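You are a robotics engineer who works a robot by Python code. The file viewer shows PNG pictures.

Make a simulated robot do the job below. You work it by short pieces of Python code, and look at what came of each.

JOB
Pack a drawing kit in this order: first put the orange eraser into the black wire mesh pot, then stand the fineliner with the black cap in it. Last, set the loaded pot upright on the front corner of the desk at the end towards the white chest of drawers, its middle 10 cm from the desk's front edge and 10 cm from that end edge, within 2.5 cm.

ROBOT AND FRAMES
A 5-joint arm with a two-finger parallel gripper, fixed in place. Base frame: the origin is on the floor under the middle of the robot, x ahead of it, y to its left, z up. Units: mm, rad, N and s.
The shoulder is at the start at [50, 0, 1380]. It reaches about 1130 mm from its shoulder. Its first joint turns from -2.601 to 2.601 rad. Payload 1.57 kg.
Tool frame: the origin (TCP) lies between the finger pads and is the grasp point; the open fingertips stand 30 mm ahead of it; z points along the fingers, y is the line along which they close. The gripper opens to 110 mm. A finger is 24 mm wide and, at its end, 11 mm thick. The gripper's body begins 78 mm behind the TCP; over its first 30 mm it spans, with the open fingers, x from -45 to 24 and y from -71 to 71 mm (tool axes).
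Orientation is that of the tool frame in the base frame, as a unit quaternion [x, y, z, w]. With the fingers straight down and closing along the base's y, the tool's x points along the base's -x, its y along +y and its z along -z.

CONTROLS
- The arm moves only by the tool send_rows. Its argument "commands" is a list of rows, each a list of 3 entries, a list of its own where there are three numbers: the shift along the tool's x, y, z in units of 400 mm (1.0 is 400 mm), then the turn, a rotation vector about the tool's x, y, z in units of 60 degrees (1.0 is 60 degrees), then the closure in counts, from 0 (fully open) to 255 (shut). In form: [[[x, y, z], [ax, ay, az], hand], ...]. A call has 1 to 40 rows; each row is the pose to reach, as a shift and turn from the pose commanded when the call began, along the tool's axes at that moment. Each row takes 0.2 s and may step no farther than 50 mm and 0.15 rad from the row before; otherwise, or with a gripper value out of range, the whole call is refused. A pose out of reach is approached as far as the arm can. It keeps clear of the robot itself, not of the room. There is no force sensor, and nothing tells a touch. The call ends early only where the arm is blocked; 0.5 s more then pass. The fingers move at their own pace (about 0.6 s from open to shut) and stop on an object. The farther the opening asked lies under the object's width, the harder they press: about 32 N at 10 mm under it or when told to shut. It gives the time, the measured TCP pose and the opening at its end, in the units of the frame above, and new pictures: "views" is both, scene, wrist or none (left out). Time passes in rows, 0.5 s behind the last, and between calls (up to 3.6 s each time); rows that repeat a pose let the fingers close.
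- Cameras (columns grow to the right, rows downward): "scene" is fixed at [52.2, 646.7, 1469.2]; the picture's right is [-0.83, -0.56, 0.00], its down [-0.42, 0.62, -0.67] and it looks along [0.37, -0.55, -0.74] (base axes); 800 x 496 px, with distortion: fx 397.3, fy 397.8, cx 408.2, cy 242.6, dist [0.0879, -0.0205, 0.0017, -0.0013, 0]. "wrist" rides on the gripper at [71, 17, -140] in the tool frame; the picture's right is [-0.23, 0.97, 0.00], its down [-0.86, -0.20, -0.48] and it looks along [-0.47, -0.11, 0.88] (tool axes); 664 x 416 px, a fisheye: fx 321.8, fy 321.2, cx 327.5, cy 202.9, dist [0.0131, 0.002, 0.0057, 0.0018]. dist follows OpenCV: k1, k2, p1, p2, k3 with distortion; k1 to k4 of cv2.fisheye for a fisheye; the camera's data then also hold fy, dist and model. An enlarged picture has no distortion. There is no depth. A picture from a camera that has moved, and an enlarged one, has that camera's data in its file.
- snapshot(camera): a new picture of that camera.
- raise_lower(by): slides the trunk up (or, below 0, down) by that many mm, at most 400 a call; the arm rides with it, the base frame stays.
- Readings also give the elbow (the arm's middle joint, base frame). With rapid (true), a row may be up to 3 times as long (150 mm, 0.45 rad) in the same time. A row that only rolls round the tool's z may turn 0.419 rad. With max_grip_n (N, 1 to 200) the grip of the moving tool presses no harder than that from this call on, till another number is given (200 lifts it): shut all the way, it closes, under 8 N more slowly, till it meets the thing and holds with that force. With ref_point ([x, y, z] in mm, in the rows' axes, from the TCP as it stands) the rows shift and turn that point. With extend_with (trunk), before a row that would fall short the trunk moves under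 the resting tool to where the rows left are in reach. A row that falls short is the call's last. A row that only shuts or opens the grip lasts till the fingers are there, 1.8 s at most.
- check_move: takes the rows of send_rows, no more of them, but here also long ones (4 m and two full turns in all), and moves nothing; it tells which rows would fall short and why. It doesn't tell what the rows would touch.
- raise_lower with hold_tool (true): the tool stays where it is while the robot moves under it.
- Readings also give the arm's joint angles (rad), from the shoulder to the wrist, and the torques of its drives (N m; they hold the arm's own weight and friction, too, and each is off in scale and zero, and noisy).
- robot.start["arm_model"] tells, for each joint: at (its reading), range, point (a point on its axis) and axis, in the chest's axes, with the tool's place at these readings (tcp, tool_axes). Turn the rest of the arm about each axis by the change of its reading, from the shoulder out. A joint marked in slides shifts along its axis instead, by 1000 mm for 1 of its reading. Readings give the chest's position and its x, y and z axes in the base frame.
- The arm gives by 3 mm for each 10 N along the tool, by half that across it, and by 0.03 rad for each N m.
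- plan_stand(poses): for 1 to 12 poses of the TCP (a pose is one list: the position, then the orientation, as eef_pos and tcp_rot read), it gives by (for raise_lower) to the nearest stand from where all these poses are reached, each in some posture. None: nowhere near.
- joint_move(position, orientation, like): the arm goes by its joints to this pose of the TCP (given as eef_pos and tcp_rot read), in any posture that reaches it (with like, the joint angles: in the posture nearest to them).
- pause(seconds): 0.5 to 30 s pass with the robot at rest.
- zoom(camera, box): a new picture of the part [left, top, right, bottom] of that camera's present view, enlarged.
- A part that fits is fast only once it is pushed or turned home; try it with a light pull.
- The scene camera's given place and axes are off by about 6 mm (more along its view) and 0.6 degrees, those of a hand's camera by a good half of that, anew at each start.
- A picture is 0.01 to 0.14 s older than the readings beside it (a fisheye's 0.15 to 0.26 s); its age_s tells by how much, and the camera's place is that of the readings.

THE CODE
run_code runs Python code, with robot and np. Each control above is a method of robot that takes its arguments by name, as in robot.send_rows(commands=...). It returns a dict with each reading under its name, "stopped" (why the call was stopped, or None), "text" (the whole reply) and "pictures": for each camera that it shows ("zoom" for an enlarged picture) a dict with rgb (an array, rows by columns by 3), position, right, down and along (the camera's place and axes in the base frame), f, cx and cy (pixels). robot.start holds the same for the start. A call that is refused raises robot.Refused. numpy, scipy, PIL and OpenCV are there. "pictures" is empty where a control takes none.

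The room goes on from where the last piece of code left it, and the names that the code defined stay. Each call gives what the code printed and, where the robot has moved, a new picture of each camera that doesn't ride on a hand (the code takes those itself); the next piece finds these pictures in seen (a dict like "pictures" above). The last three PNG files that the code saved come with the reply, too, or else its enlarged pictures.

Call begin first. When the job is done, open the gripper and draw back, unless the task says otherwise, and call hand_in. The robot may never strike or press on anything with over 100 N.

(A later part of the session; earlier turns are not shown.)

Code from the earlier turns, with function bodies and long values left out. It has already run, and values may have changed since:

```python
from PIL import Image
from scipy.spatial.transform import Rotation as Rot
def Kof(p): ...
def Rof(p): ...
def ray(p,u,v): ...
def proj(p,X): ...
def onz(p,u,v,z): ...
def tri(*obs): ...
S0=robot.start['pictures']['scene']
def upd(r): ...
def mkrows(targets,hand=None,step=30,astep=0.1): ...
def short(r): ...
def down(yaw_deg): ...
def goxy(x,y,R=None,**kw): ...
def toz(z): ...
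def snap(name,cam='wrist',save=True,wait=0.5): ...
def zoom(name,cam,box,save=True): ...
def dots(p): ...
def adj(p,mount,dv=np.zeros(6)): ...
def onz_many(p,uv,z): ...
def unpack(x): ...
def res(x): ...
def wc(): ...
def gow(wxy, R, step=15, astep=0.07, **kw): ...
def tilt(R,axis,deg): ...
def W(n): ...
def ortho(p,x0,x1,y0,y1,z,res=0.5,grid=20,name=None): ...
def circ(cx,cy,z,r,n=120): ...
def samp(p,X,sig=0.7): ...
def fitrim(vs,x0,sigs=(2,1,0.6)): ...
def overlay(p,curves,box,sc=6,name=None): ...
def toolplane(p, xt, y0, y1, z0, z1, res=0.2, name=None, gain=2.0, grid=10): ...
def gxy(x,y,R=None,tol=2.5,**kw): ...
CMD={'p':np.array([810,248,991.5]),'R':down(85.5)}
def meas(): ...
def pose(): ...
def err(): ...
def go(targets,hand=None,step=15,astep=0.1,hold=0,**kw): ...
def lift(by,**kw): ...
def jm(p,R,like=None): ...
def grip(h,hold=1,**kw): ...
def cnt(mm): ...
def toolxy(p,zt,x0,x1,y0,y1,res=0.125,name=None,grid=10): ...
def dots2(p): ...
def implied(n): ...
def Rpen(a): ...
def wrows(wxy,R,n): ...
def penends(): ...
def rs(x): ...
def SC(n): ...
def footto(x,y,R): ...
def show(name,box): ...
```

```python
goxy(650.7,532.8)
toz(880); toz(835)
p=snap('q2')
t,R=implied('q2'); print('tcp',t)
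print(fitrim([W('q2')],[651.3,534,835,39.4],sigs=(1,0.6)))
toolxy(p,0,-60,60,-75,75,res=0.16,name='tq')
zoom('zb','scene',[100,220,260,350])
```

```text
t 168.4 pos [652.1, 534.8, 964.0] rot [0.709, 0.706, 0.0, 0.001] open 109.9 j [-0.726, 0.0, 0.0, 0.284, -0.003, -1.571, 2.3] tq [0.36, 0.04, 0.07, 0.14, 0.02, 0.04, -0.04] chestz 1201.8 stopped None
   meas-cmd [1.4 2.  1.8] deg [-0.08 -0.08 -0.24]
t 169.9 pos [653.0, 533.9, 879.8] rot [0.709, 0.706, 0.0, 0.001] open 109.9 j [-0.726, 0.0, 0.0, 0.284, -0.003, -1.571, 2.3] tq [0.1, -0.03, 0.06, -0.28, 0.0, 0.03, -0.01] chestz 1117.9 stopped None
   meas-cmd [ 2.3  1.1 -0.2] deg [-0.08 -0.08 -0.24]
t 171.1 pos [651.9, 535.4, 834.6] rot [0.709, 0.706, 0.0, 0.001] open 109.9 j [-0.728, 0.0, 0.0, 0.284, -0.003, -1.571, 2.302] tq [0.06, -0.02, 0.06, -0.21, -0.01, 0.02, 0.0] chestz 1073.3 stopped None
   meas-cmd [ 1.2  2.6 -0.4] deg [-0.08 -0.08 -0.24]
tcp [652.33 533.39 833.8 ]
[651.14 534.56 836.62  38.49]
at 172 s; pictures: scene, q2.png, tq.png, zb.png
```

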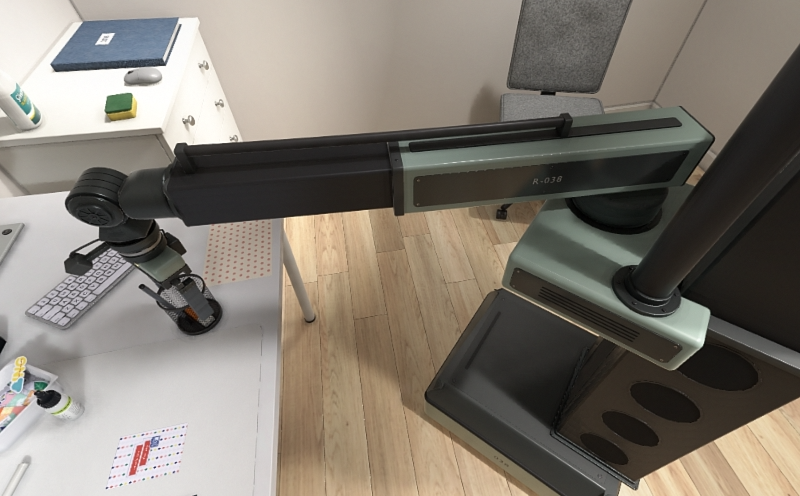

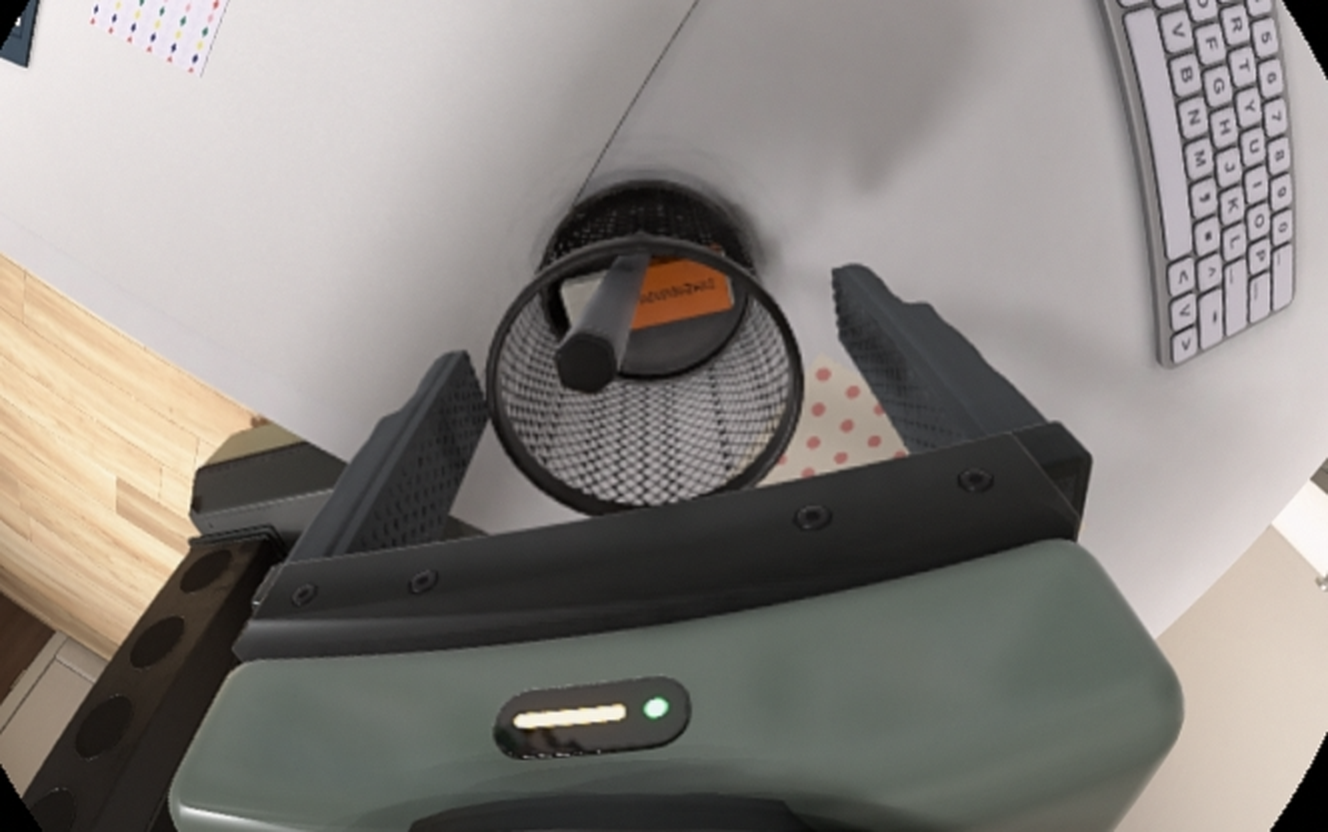

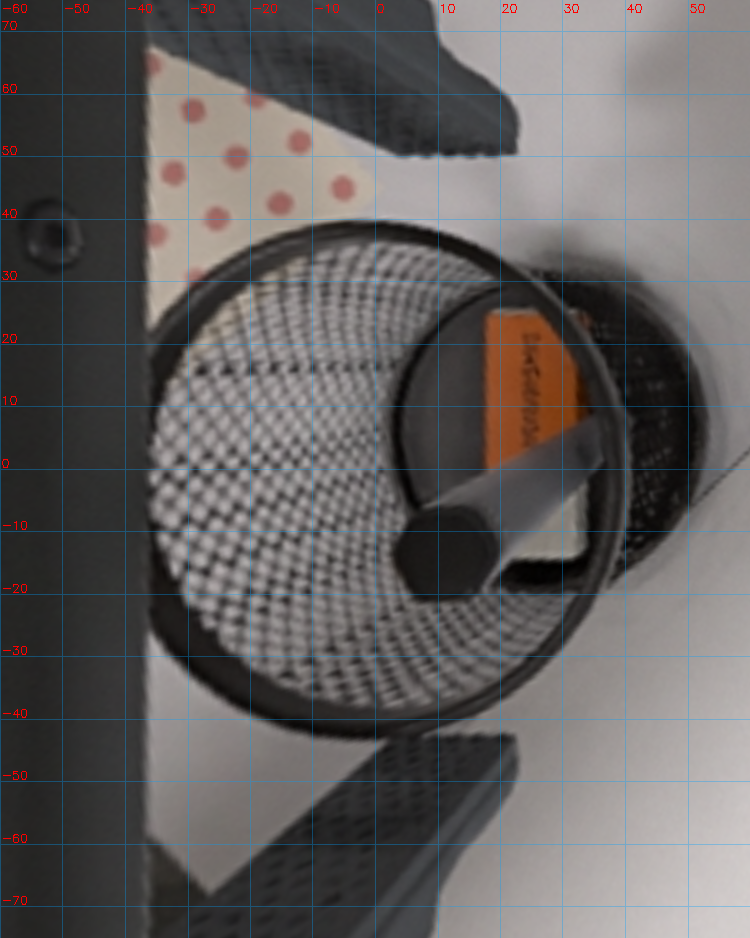

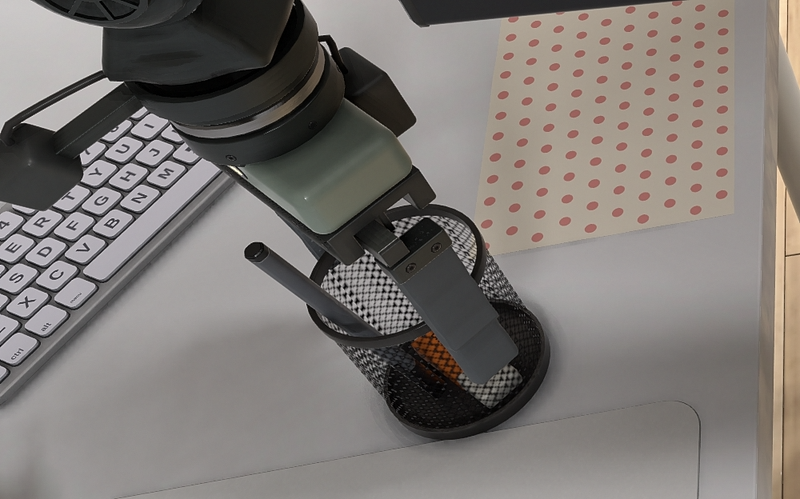

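```python
goxy(CMD['p'][0]-1.8,CMD['p'][1],hand=cnt(92),hold=2)
grip(cnt(85),hold=2)
grip(cnt(80),hold=2)
grip(cnt(72),hold=3)
snap('q3',save=False)
lift(5); lift(7)
snap('q4')
zoom('zb','scene',[100,220,260,350])
```

```text
t 172.2 pos [649.6, 535.4, 834.3] rot [0.709, 0.706, 0.001, 0.002] open 91.7 j [-0.728, 0.0, 0.0, 0.284, -0.003, -1.571, 2.302] tq [0.0, 0.01, 0.05, 0.41, 0.02, 0.01, 0.0] chestz 1073.3 stopped None
   meas-cmd [ 0.7  2.6 -0.7] deg [-0.08 -0.24 -0.24]
t 173.2 pos [649.6, 535.5, 834.3] rot [0.709, 0.706, -0.001, 0.002] open 85.1 j [-0.728, 0.0, 0.0, 0.284, -0.003, -1.571, 2.302] tq [0.0, -0.03, 0.01, 0.37, -0.02, 0.02, 0.0] chestz 1073.3 stopped None
   meas-cmd [ 0.7  2.7 -0.7] deg [-0.24 -0.08 -0.24]
t 174.4 pos [649.7, 535.4, 834.3] rot [0.709, 0.706, 0.0, 0.001] open 80.0 j [-0.728, 0.0, 0.0, 0.284, -0.003, -1.571, 2.302] tq [-0.12, -0.01, 0.06, -0.28, -0.01, 0.02, 0.0] chestz 1073.3 stopped None
   meas-cmd [ 0.8  2.6 -0.7] deg [-0.08 -0.08 -0.24]
t 175.8 pos [649.7, 535.5, 834.3] rot [0.709, 0.706, 0.001, 0.002] open 78.4 j [-0.728, 0.0, 0.0, 0.284, -0.003, -1.571, 2.302] tq [-0.26, 0.0, 0.04, -0.6, 0.03, 0.0, -0.01] chestz 1073.3 stopped None
   meas-cmd [ 0.8  2.7 -0.7] deg [-0.08 -0.24 -0.24]
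t 176.9 pos [650.9, 535.3, 840.7] rot [0.709, 0.706, -0.001, 0.002] open 78.4 j [-0.728, 0.0, 0.0, 0.284, -0.003, -1.571, 2.302] tq [-0.04, -0.03, 0.03, 0.44, -0.01, 0.05, 0.0] chestz 1079.6 stopped None
   meas-cmd [2.  2.5 0.7] deg [-0.24 -0.08 -0.24]
t 177.5 pos [649.9, 535.4, 846.9] rot [0.709, 0.706, -0.001, 0.002] open 78.4 j [-0.728, 0.0, 0.0, 0.284, -0.003, -1.571, 2.302] tq [-0.08, -0.01, 0.05, -0.21, -0.01, 0.02, -0.02] chestz 1086.4 stopped None
   meas-cmd [ 1.   2.6 -0.1] deg [-0.24 -0.08 -0.24]
at 178 s; pictures: scene, q4.png, zb.png
```

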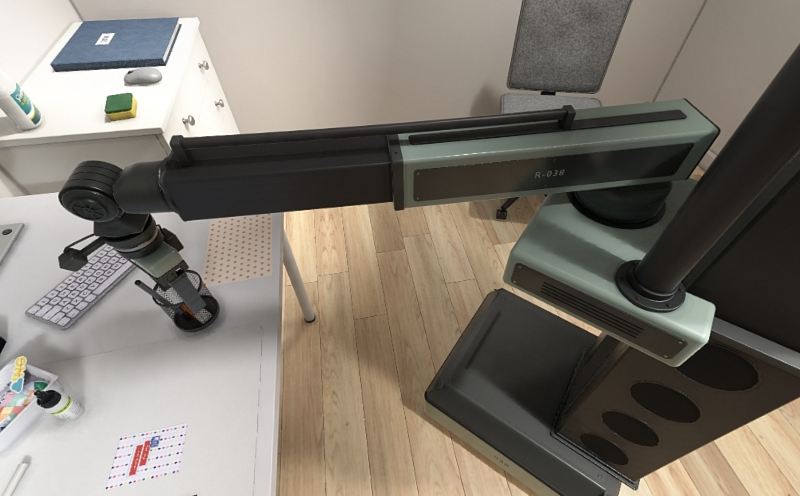

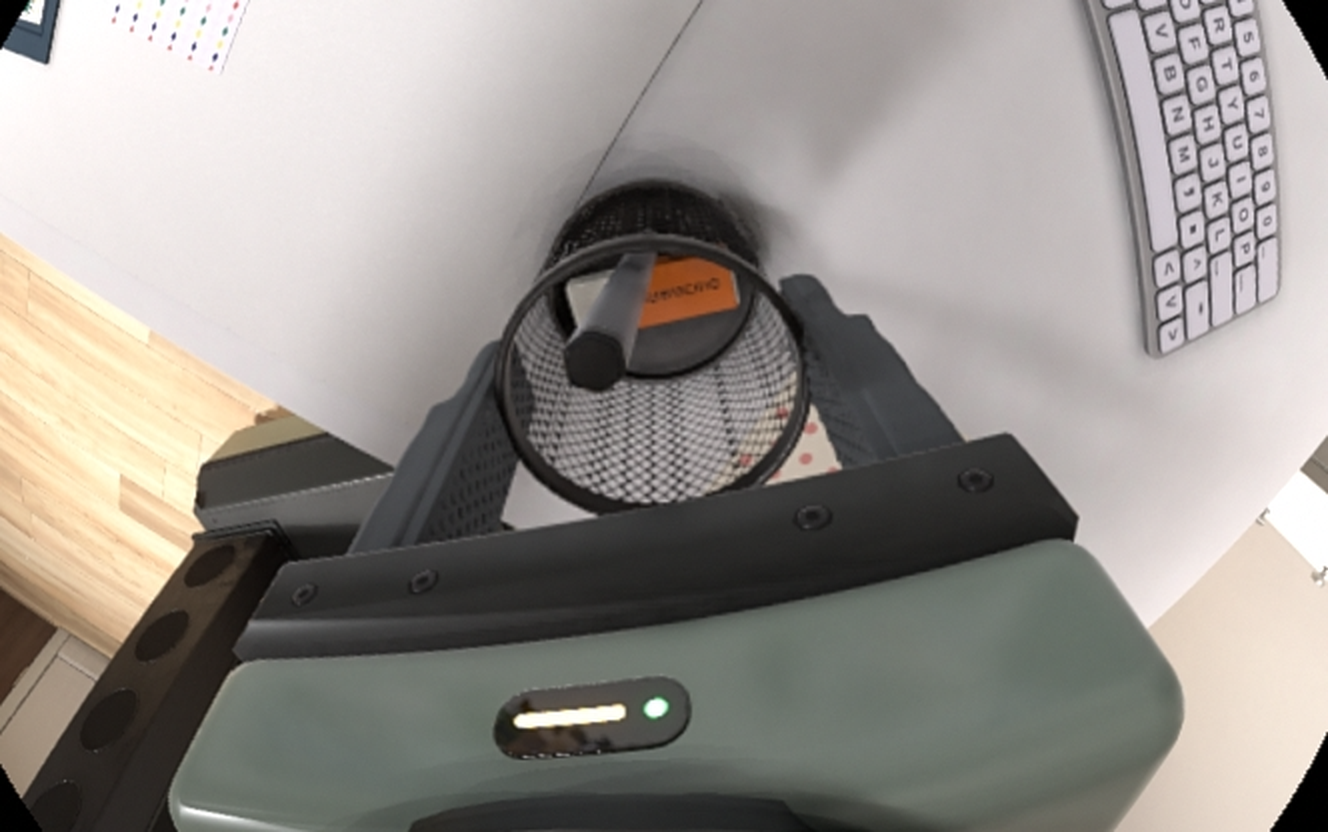

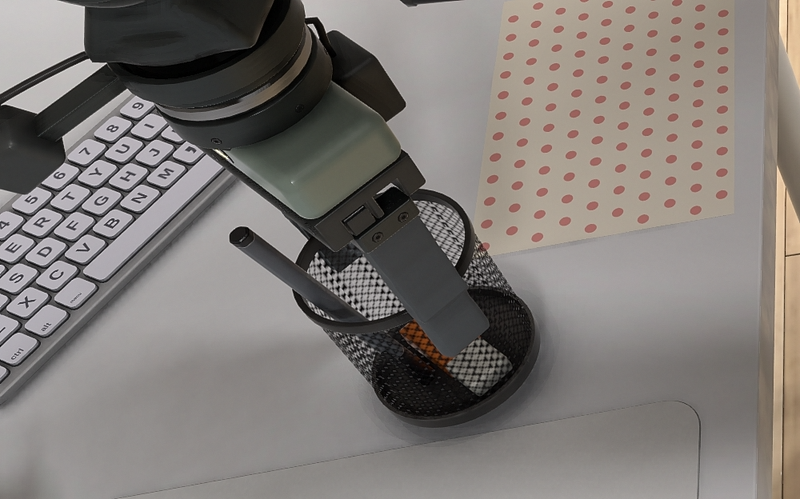

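```python
def smooth(x,y,R=None,n=34):
    p0,R0=pose(); p1=np.array([x,y,p0[2]]); R=R0 if R is None else R; dv=(R0.inv()*R).as_rotvec()
    T=[]
    for i in range(1,n+1):
        s=0.5-0.5*np.cos(np.pi*i/n); T.append((p0+(p1-p0)*s,R0*Rot.from_rotvec(dv*s)))
    return go(T,step=45)
TG=np.array([872.0,238.7])
r=smooth(760,385); assert r['opening']>76
snap('q5',save=False); zoom('za','scene',[130,160,300,300])
r=smooth(TG[0]-1,TG[1]-1.5)
snap('q6'); zoom('zb','scene',[170,120,320,240])
```

```text
t 185.0 pos [762.5, 385.8, 847.8] rot [0.709, 0.706, 0.0, 0.001] open 78.4 j [-0.499, 0.0, 0.0, 0.29, -0.003, -1.569, 2.072] tq [0.16, -0.02, 0.03, -0.07, 0.1, 0.09, -0.03] chestz 1085.9 stopped None
   meas-cmd [2.5 0.8 0.8] deg [-0.08 -0.08 -0.24]
t 192.5 pos [872.5, 238.3, 847.1] rot [0.709, 0.706, 0.0, 0.001] open 78.4 j [-0.283, 0.0, 0.0, 0.337, -0.003, -1.569, 1.857] tq [0.14, -0.03, 0.04, 0.27, 0.04, 0.01, -0.03] chestz 1085.9 stopped None
   meas-cmd [1.5 1.1 0.1] deg [-0.08 -0.08 -0.24]
at 193 s; pictures: scene, za.png, q6.png, zb.png
```

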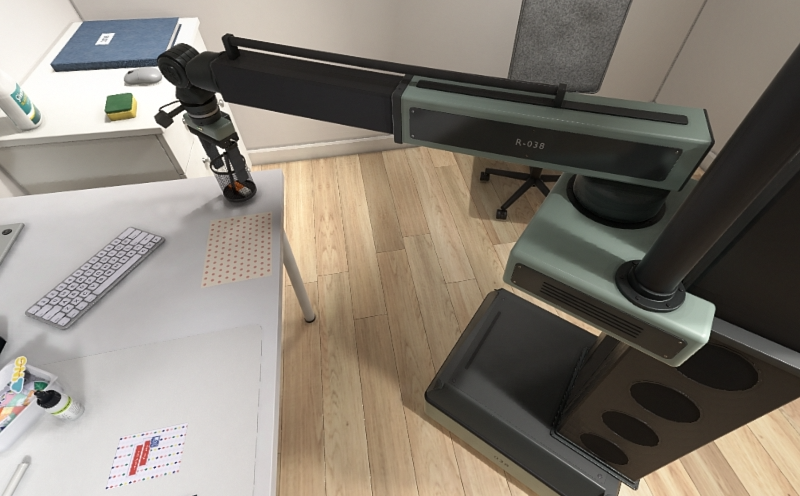

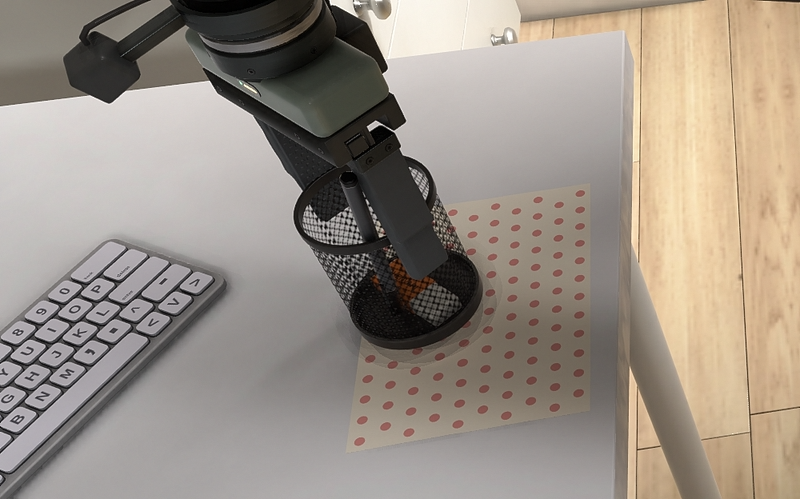

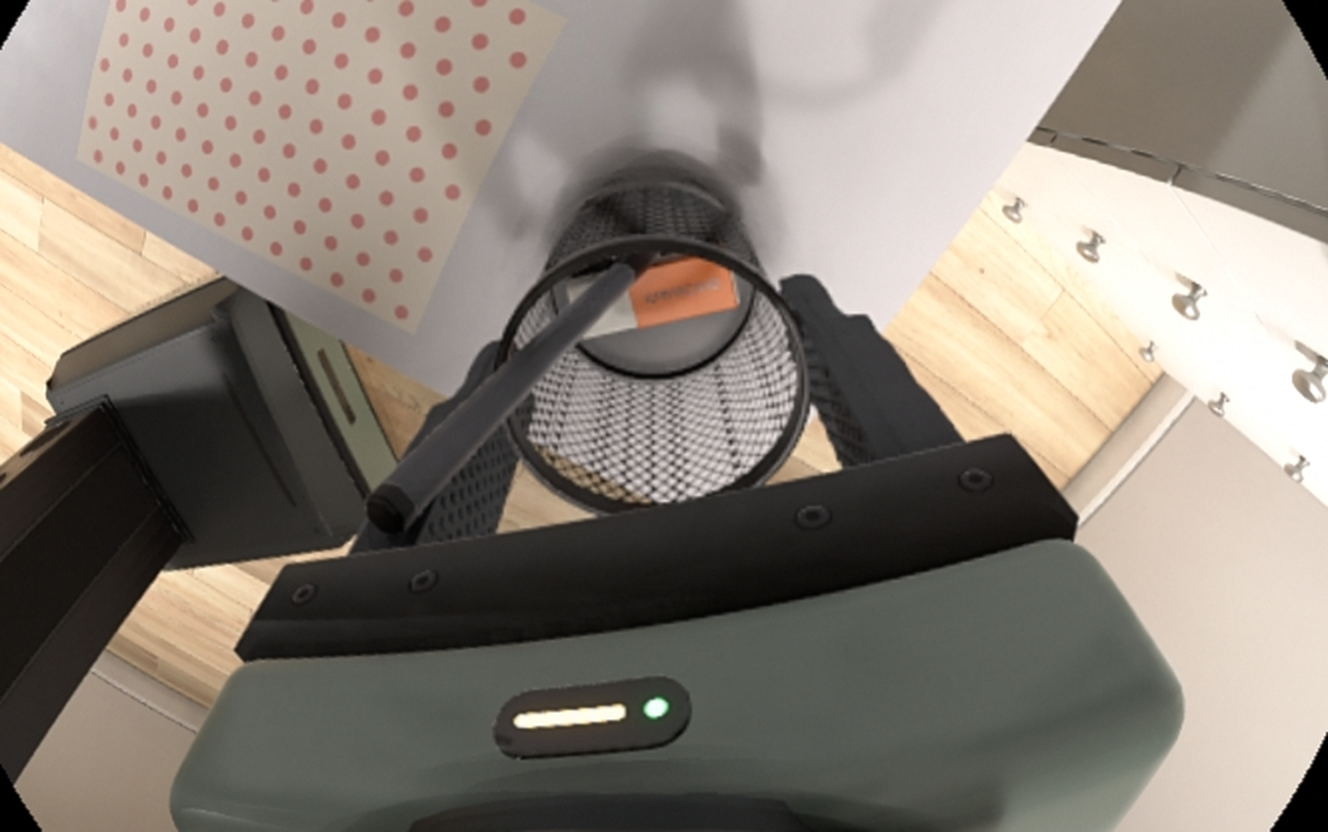

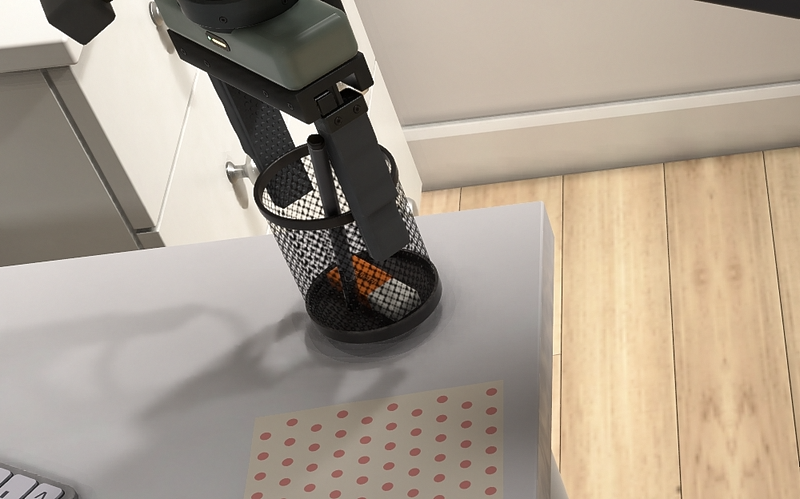

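```python
lift(-8); lift(-3); lift(-1.5)
grip(cnt(84),hold=4)
zoom('za','scene',[170,120,320,240])
grip(cnt(92),hold=4)
grip(cnt(100),hold=4)
grip(0,hold=4)
upd(robot.pause(seconds=1.5))
snap('q7'); zoom('zb','scene',[170,120,320,240])
```

```text
t 193.9 pos [873.3, 239.0, 840.5] rot [0.709, 0.706, -0.001, 0.002] open 78.4 j [-0.283, 0.0, 0.0, 0.335, -0.003, -1.569, 1.857] tq [-0.3, -0.03, 0.05, -0.43, 0.0, 0.03, 0.0] chestz 1077.7 stopped None
   meas-cmd [2.3 1.8 1.5] deg [-0.24 -0.08 -0.24]
t 194.5 pos [874.2, 238.6, 837.4] rot [0.709, 0.706, -0.001, 0.002] open 78.4 j [-0.283, 0.0, 0.0, 0.337, -0.003, -1.569, 1.857] tq [0.06, 0.02, 0.01, 0.34, 0.01, 0.02, -0.01] chestz 1074.4 stopped None
   meas-cmd [3.2 1.4 1.4] deg [-0.24 -0.08 -0.24]
t 195.0 pos [873.4, 238.3, 835.0] rot [0.709, 0.706, -0.001, 0.002] open 78.4 j [-0.283, 0.0, 0.0, 0.337, -0.003, -1.569, 1.857] tq [0.0, -0.01, 0.07, 0.05, -0.01, 0.0, 0.01] chestz 1072.2 stopped None
   meas-cmd [2.4 1.1 0.5] deg [-0.24 -0.08 -0.24]
t 196.6 pos [873.1, 238.0, 835.4] rot [0.709, 0.706, -0.001, 0.002] open 84.5 j [-0.283, 0.0, 0.0, 0.337, -0.003, -1.569, 1.857] tq [0.02, -0.01, 0.02, 0.0, 0.01, 0.01, -0.01] chestz 1072.4 stopped None
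   meas-cmd [2.1 0.8 0.9] deg [-0.24 -0.08 -0.24]
t 198.2 pos [872.6, 238.3, 833.6] rot [0.709, 0.706, -0.001, 0.002] open 92.2 j [-0.283, 0.0, 0.0, 0.337, -0.003, -1.569, 1.857] tq [-0.01, -0.04, 0.01, -0.39, 0.0, -0.01, 0.0] chestz 1071.3 stopped None
   meas-cmd [ 1.6  1.1 -0.9] deg [-0.24 -0.08 -0.24]
t 199.6 pos [872.2, 237.5, 835.2] rot [0.709, 0.706, -0.001, 0.002] open 100.3 j [-0.283, 0.0, 0.0, 0.337, -0.003, -1.569, 1.857] tq [-0.03, -0.02, 0.04, 0.39, 0.0, 0.01, 0.0] chestz 1073.3 stopped None
   meas-cmd [1.2 0.3 0.7] deg [-0.24 -0.08 -0.24]
t 201.2 pos [872.2, 237.6, 835.2] rot [0.709, 0.706, -0.001, 0.002] open 109.9 j [-0.283, 0.0, 0.0, 0.337, -0.003, -1.569, 1.857] tq [0.01, 0.0, 0.06, -0.02, 0.0, 0.01, -0.01] chestz 1073.3 stopped None
   meas-cmd [1.2 0.4 0.7] deg [-0.24 -0.08 -0.24]
at 203 s; pictures: scene, za.png, q7.png, zb.png
```

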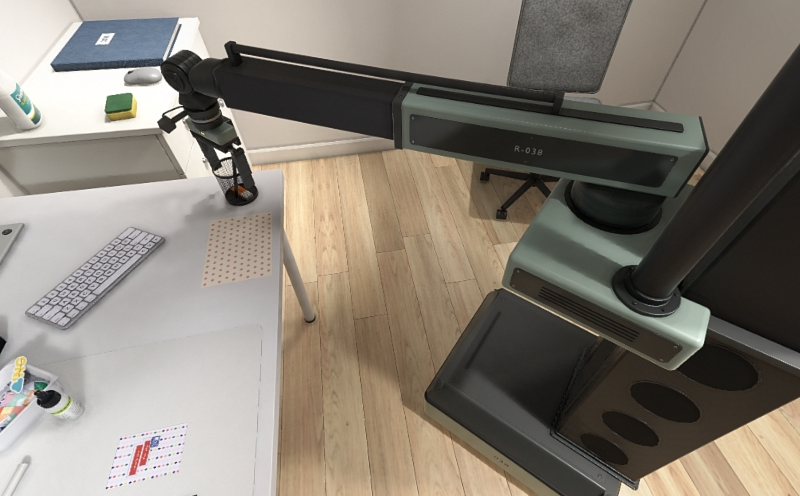

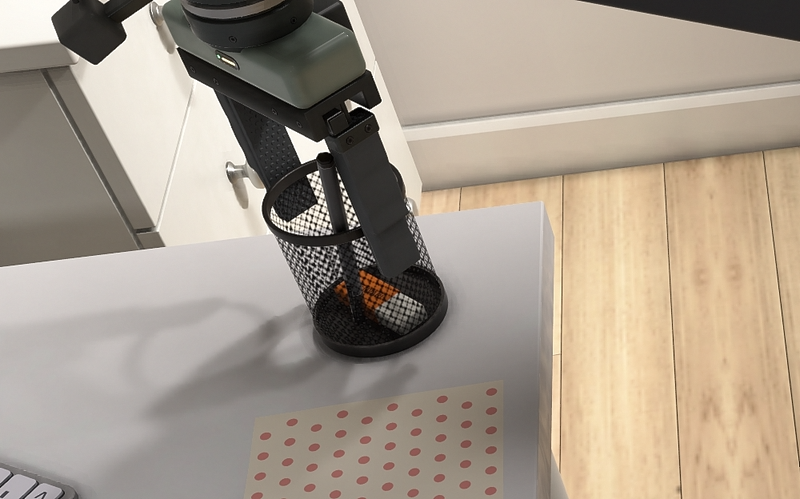

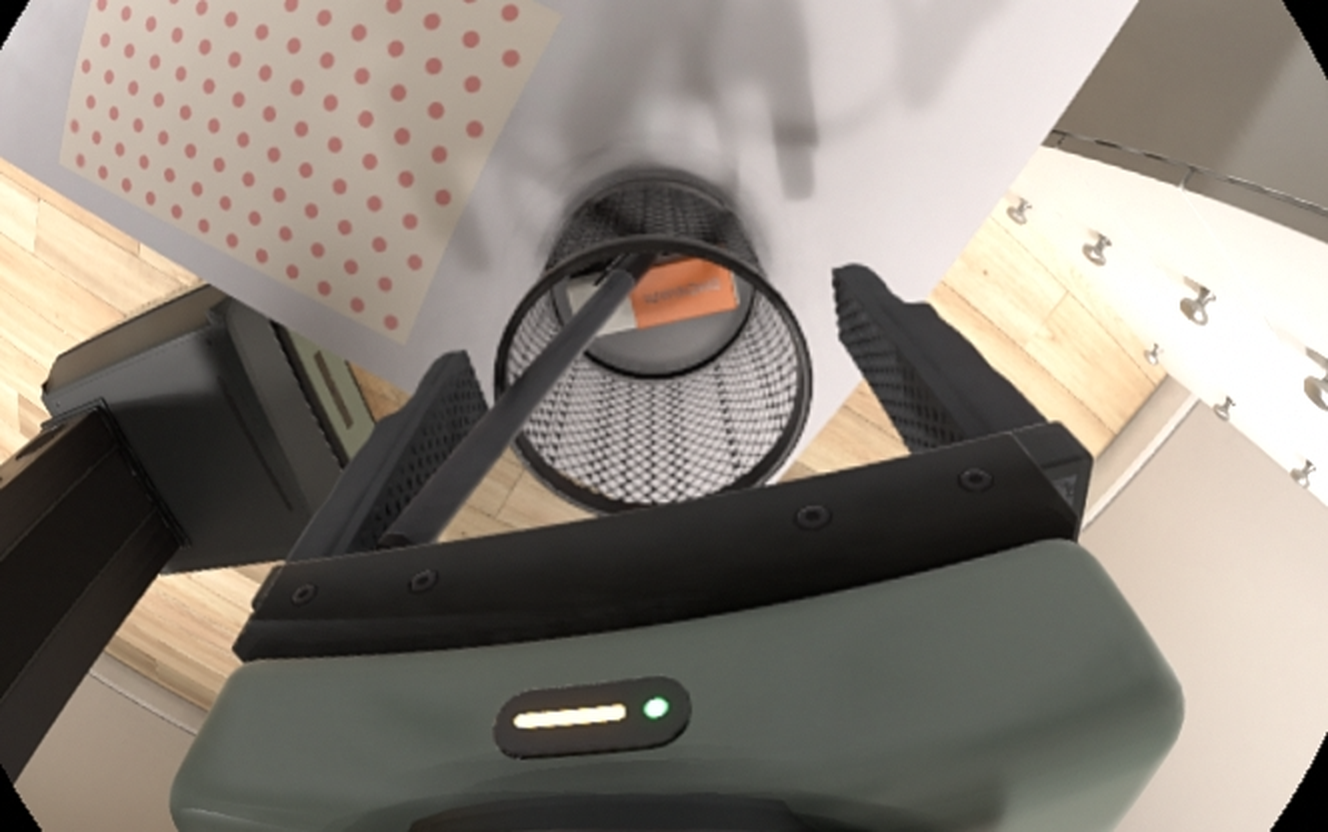

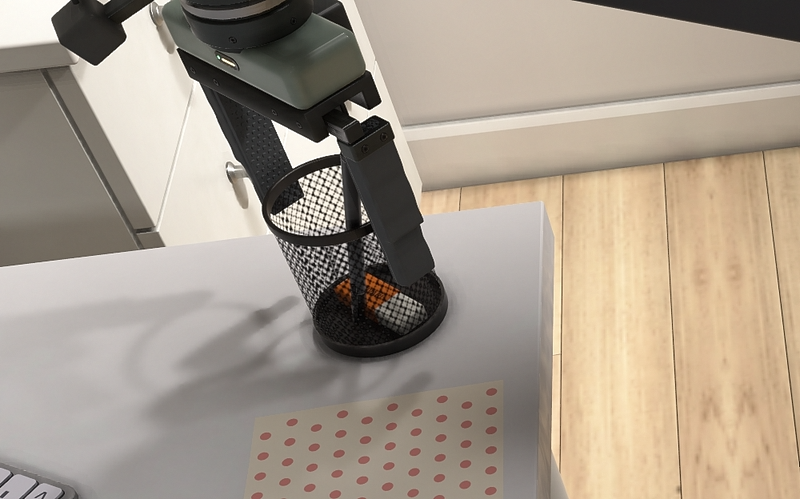

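```python
goxy(CMD['p'][0]-8,CMD['p'][1],step=2)
upd(robot.pause(seconds=1))
zoom('za','scene',[170,120,320,240])
lift(15); lift(25); lift(120)
upd(robot.pause(seconds=2))
snap('r1'); zoom('zb','scene',[170,120,320,240])
```

```text
t 204.3 pos [863.9, 237.5, 834.2] rot [0.709, 0.706, -0.001, 0.002] open 109.9 j [-0.286, 0.0, 0.0, 0.328, -0.003, -1.569, 1.861] tq [-0.25, -0.01, 0.06, 0.58, 0.0, -0.02, 0.02] chestz 1073.3 stopped None
   meas-cmd [ 0.9  0.3 -0.3] deg [-0.24 -0.08 -0.24]
t 206.0 pos [863.8, 238.4, 849.8] rot [0.709, 0.706, -0.001, 0.002] open 109.9 j [-0.286, 0.0, 0.0, 0.328, -0.003, -1.569, 1.861] tq [-0.1, 0.01, 0.04, -0.33, -0.02, 0.02, 0.0] chestz 1087.8 stopped None
   meas-cmd [0.8 1.2 0.3] deg [-0.24 -0.08 -0.24]
t 207.0 pos [864.9, 238.1, 874.1] rot [0.709, 0.706, -0.001, 0.002] open 109.9 j [-0.284, 0.0, 0.0, 0.328, -0.003, -1.569, 1.861] tq [-0.33, 0.0, 0.02, 0.37, -0.03, -0.01, 0.01] chestz 1112.0 stopped None
   meas-cmd [ 1.9  0.9 -0.4] deg [-0.24 -0.08 -0.24]
t 208.7 pos [864.3, 237.9, 995.5] rot [0.709, 0.706, 0.0, 0.001] open 109.9 j [-0.284, 0.0, 0.0, 0.328, -0.002, -1.569, 1.859] tq [0.4, 0.01, 0.02, 0.57, 0.07, 0.04, -0.04] chestz 1234.2 stopped None
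   meas-cmd [1.3 0.7 1. ] deg [-0.08 -0.08 -0.24]
at 211 s; pictures: scene, za.png, r1.png, zb.png
```

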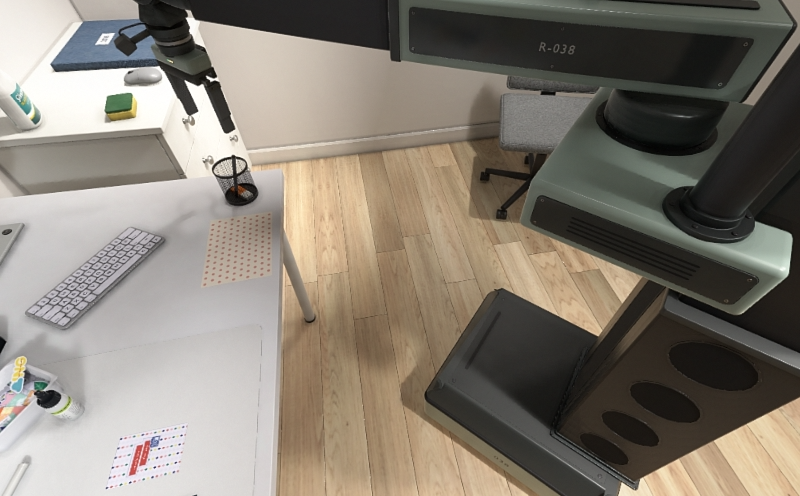

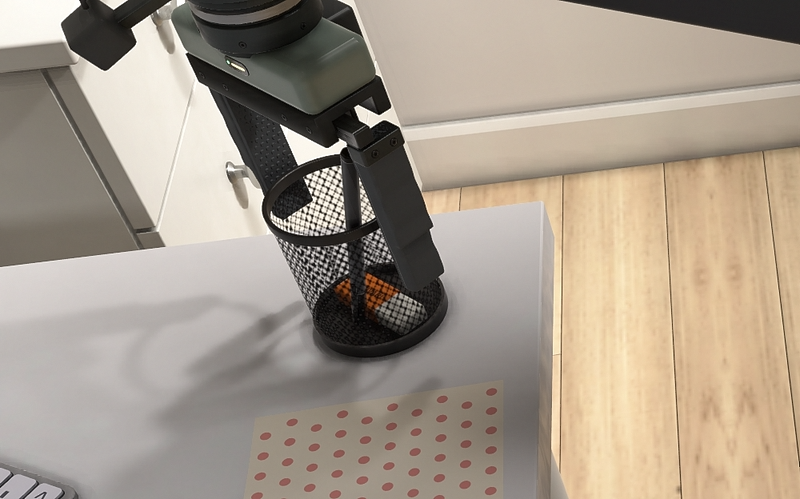

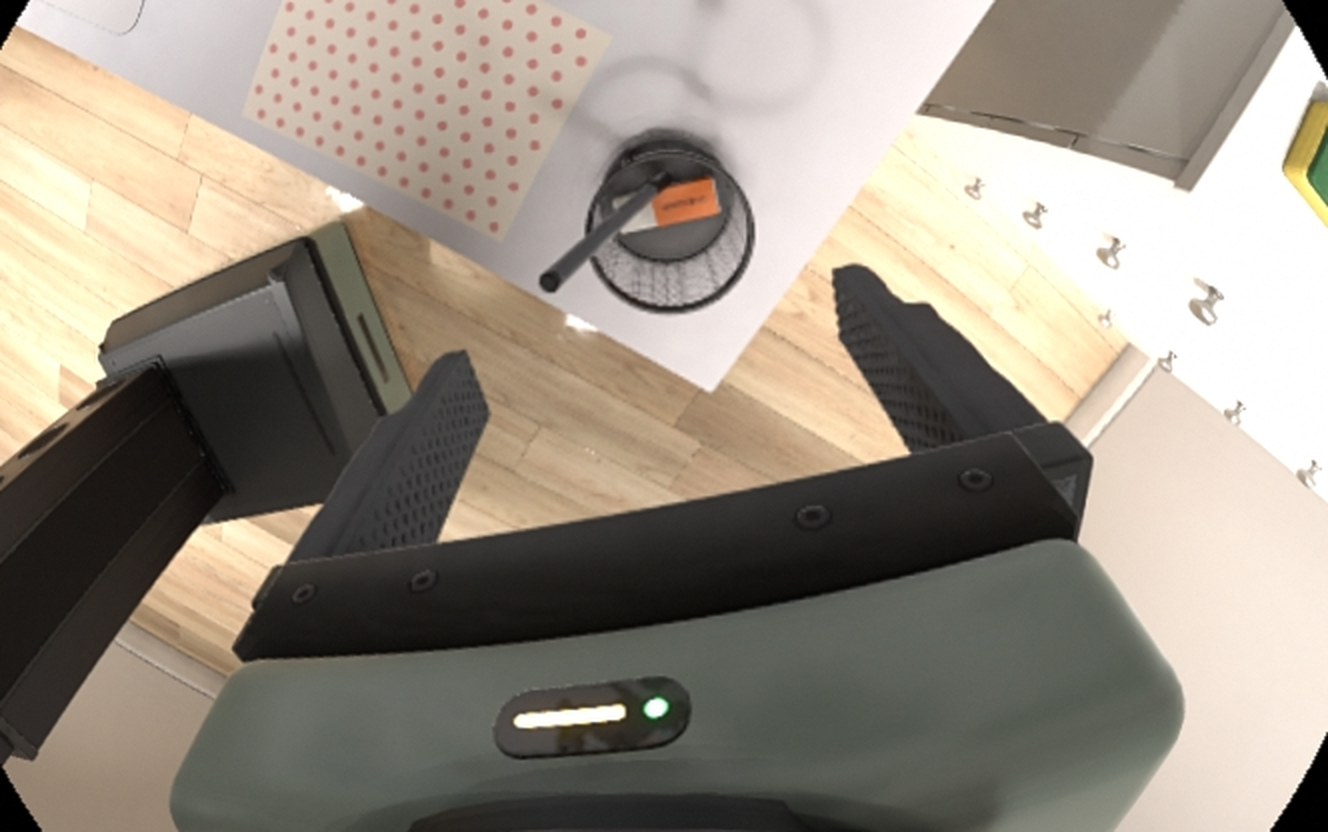

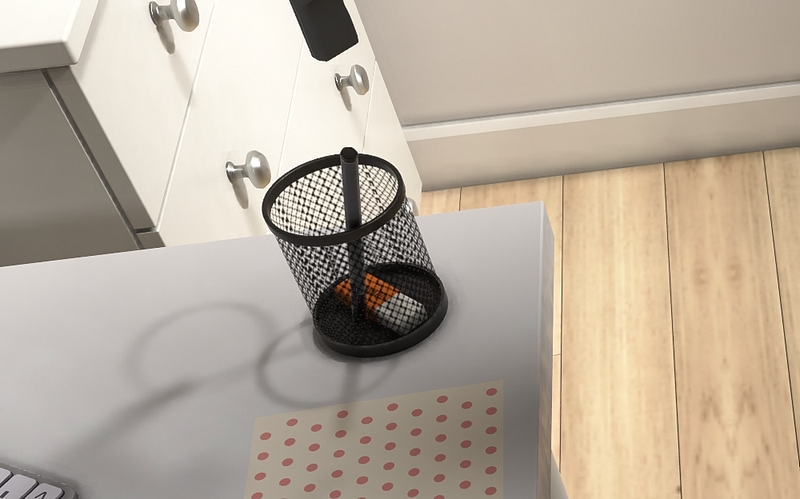

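```python
p=W('r1')
rim=fitrim([p,SC('zb')],[872.5,238,834.5,39.4],sigs=(1,0.6)); print('rim',rim)
P=lambda u,v: onz(p,u/2-.25,v/2-.25,740)[:2]
c=P(711,392); fr=P(20,25); en=P(993,0); print(c,fr,en)
def dist(X,a,b): d=(b-a)/np.linalg.norm(b-a); return abs(d[0]*(X-a)[1]-d[1]*(X-a)[0])
print('front',dist(rim[:2],c,fr),'end',dist(rim[:2],c,en))
top,e=tri((p,549/2-.25,282/2-.25),(SC('zb'),348,154)); foot,e2=tri((p,663/2-.25,178/2-.25),(SC('zb'),359,318))
print(top,e,foot,e2,'lean',np.degrees(np.arctan2(np.linalg.norm((top-foot)[:2]),(top-foot)[2])),np.linalg.norm(top-foot))
print('paper corners now',P(502,243),P(611,36),P(243,116),' before (753,238) (857,342) (607,385)')
lift(100)
goxy(640,330,down(0))
upd(robot.pause(seconds=10))
zoom('zc','scene',[170,120,320,240])
s1=snap('send',cam='scene',save=False)
Image.fromarray(np.vstack([S0['rgb'][:,:400],s1['rgb'][:,:400]]).reshape(2,496,400,3).transpose(1,0,2,3).reshape(496,800,3)).resize((1600,992),Image.LANCZOS).save('cmp.png')
```

```text
rim [874.23 237.14 834.39  39.21]
[874.75  96.61] [424.43 546.69] [1108.53  331.28]
front 99.02370828863305 end 99.55068297283643
[824.31 243.75 892.33] [0.5619427062014313, 0.5619427062013916] [875.62 251.34 746.61] [0.252387943653703, 0.2523879436535666] lean 19.594198812669962 154.67891519406834
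paper corners now [765.32 234.85] [865.72 343.27] [614.1  377.95]  before (753,238) (857,342) (607,385)
t 212.9 pos [864.2, 238.1, 1093.2] rot [0.709, 0.706, -0.001, 0.002] open 109.9 j [-0.286, 0.0, 0.0, 0.328, -0.003, -1.569, 1.861] tq [0.1, 0.02, 0.06, -0.2, 0.0, -0.03, 0.01] chestz 1332.5 stopped None
   meas-cmd [ 1.2  0.9 -1.3] deg [-0.24 -0.08 -0.24]
t 216.8 pos [641.4, 331.1, 1095.6] rot [0.001, 1.0, 0.001, 0.002] open 109.9 j [-0.511, 0.0, 0.0, 0.157, -0.002, -1.567, 0.513] tq [0.3, 0.01, 0.05, -0.08, 0.1, -0.09, 0.04] chestz 1332.8 stopped None
   meas-cmd [1.4 1.1 1.1] deg [ 0.11 -0.23 -0.11]
at 227 s; pictures: scene, zc.png, cmp.png
```

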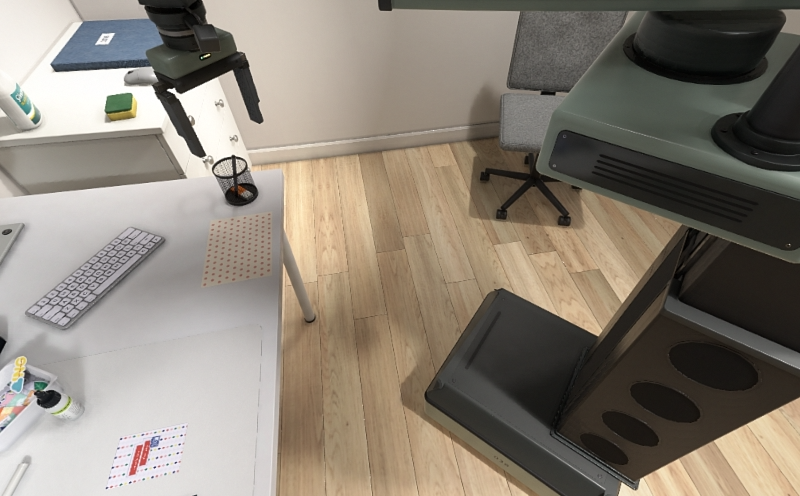

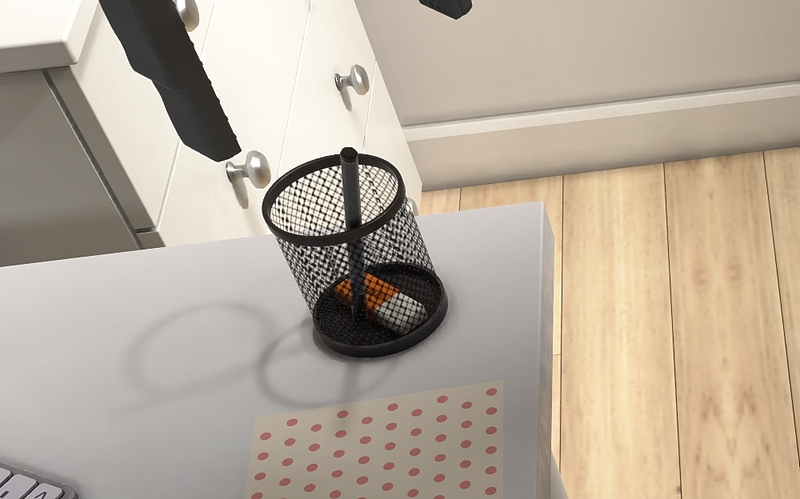

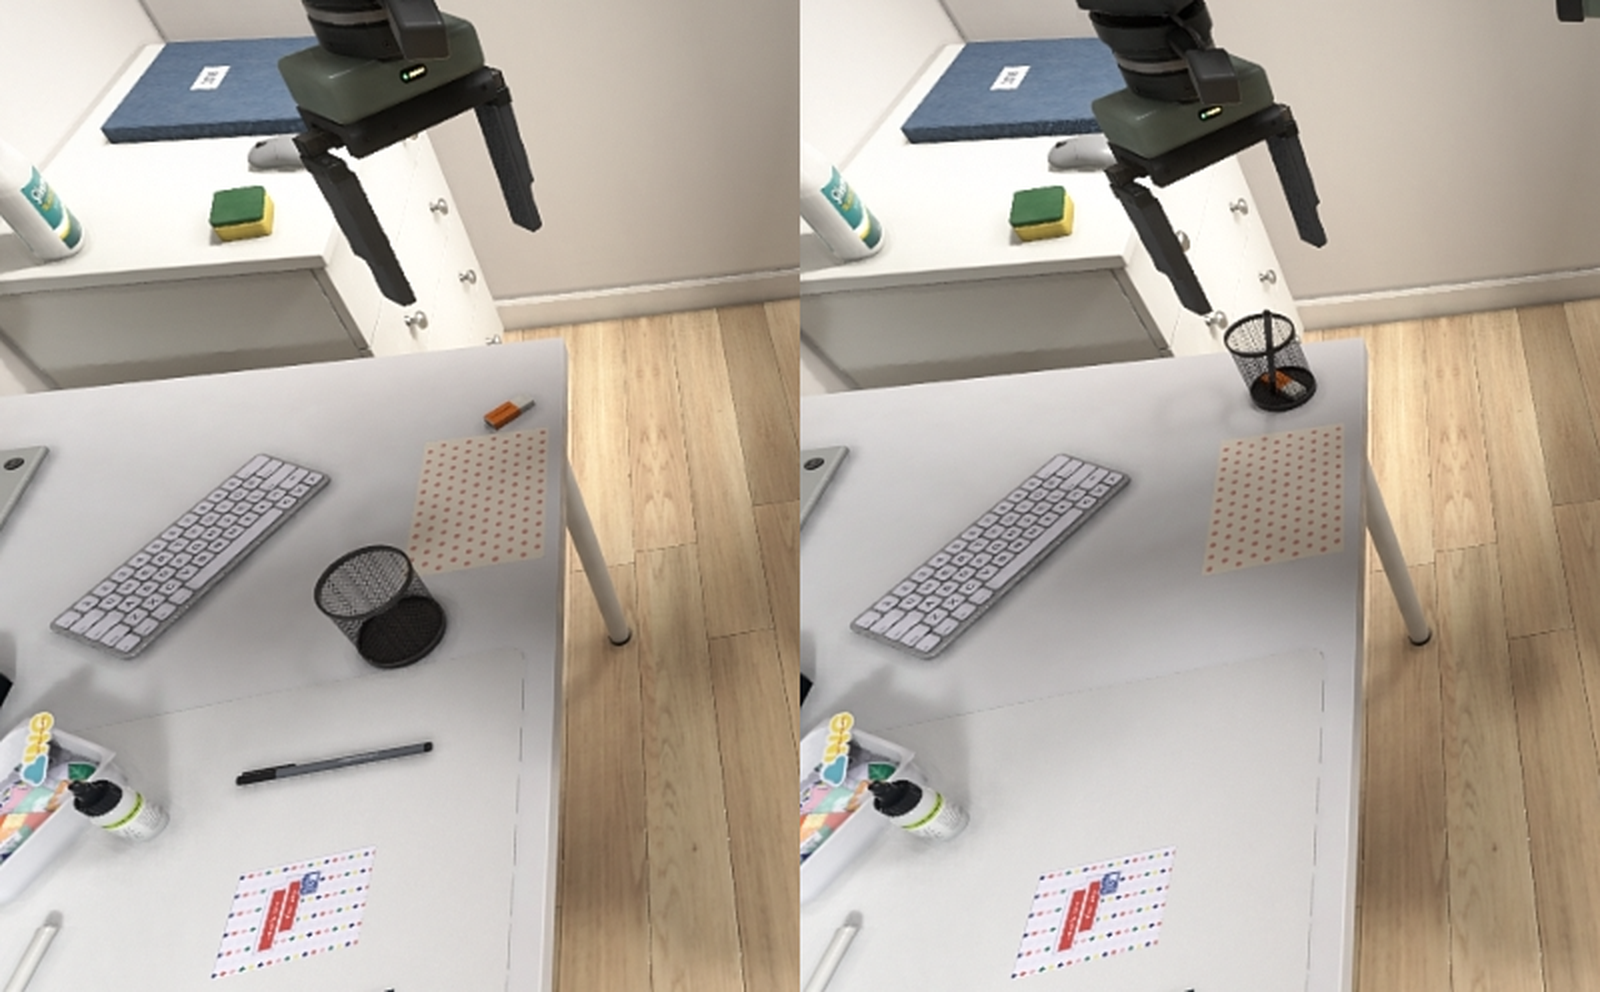

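Request:
hand_in()

```text
Handed in.
```

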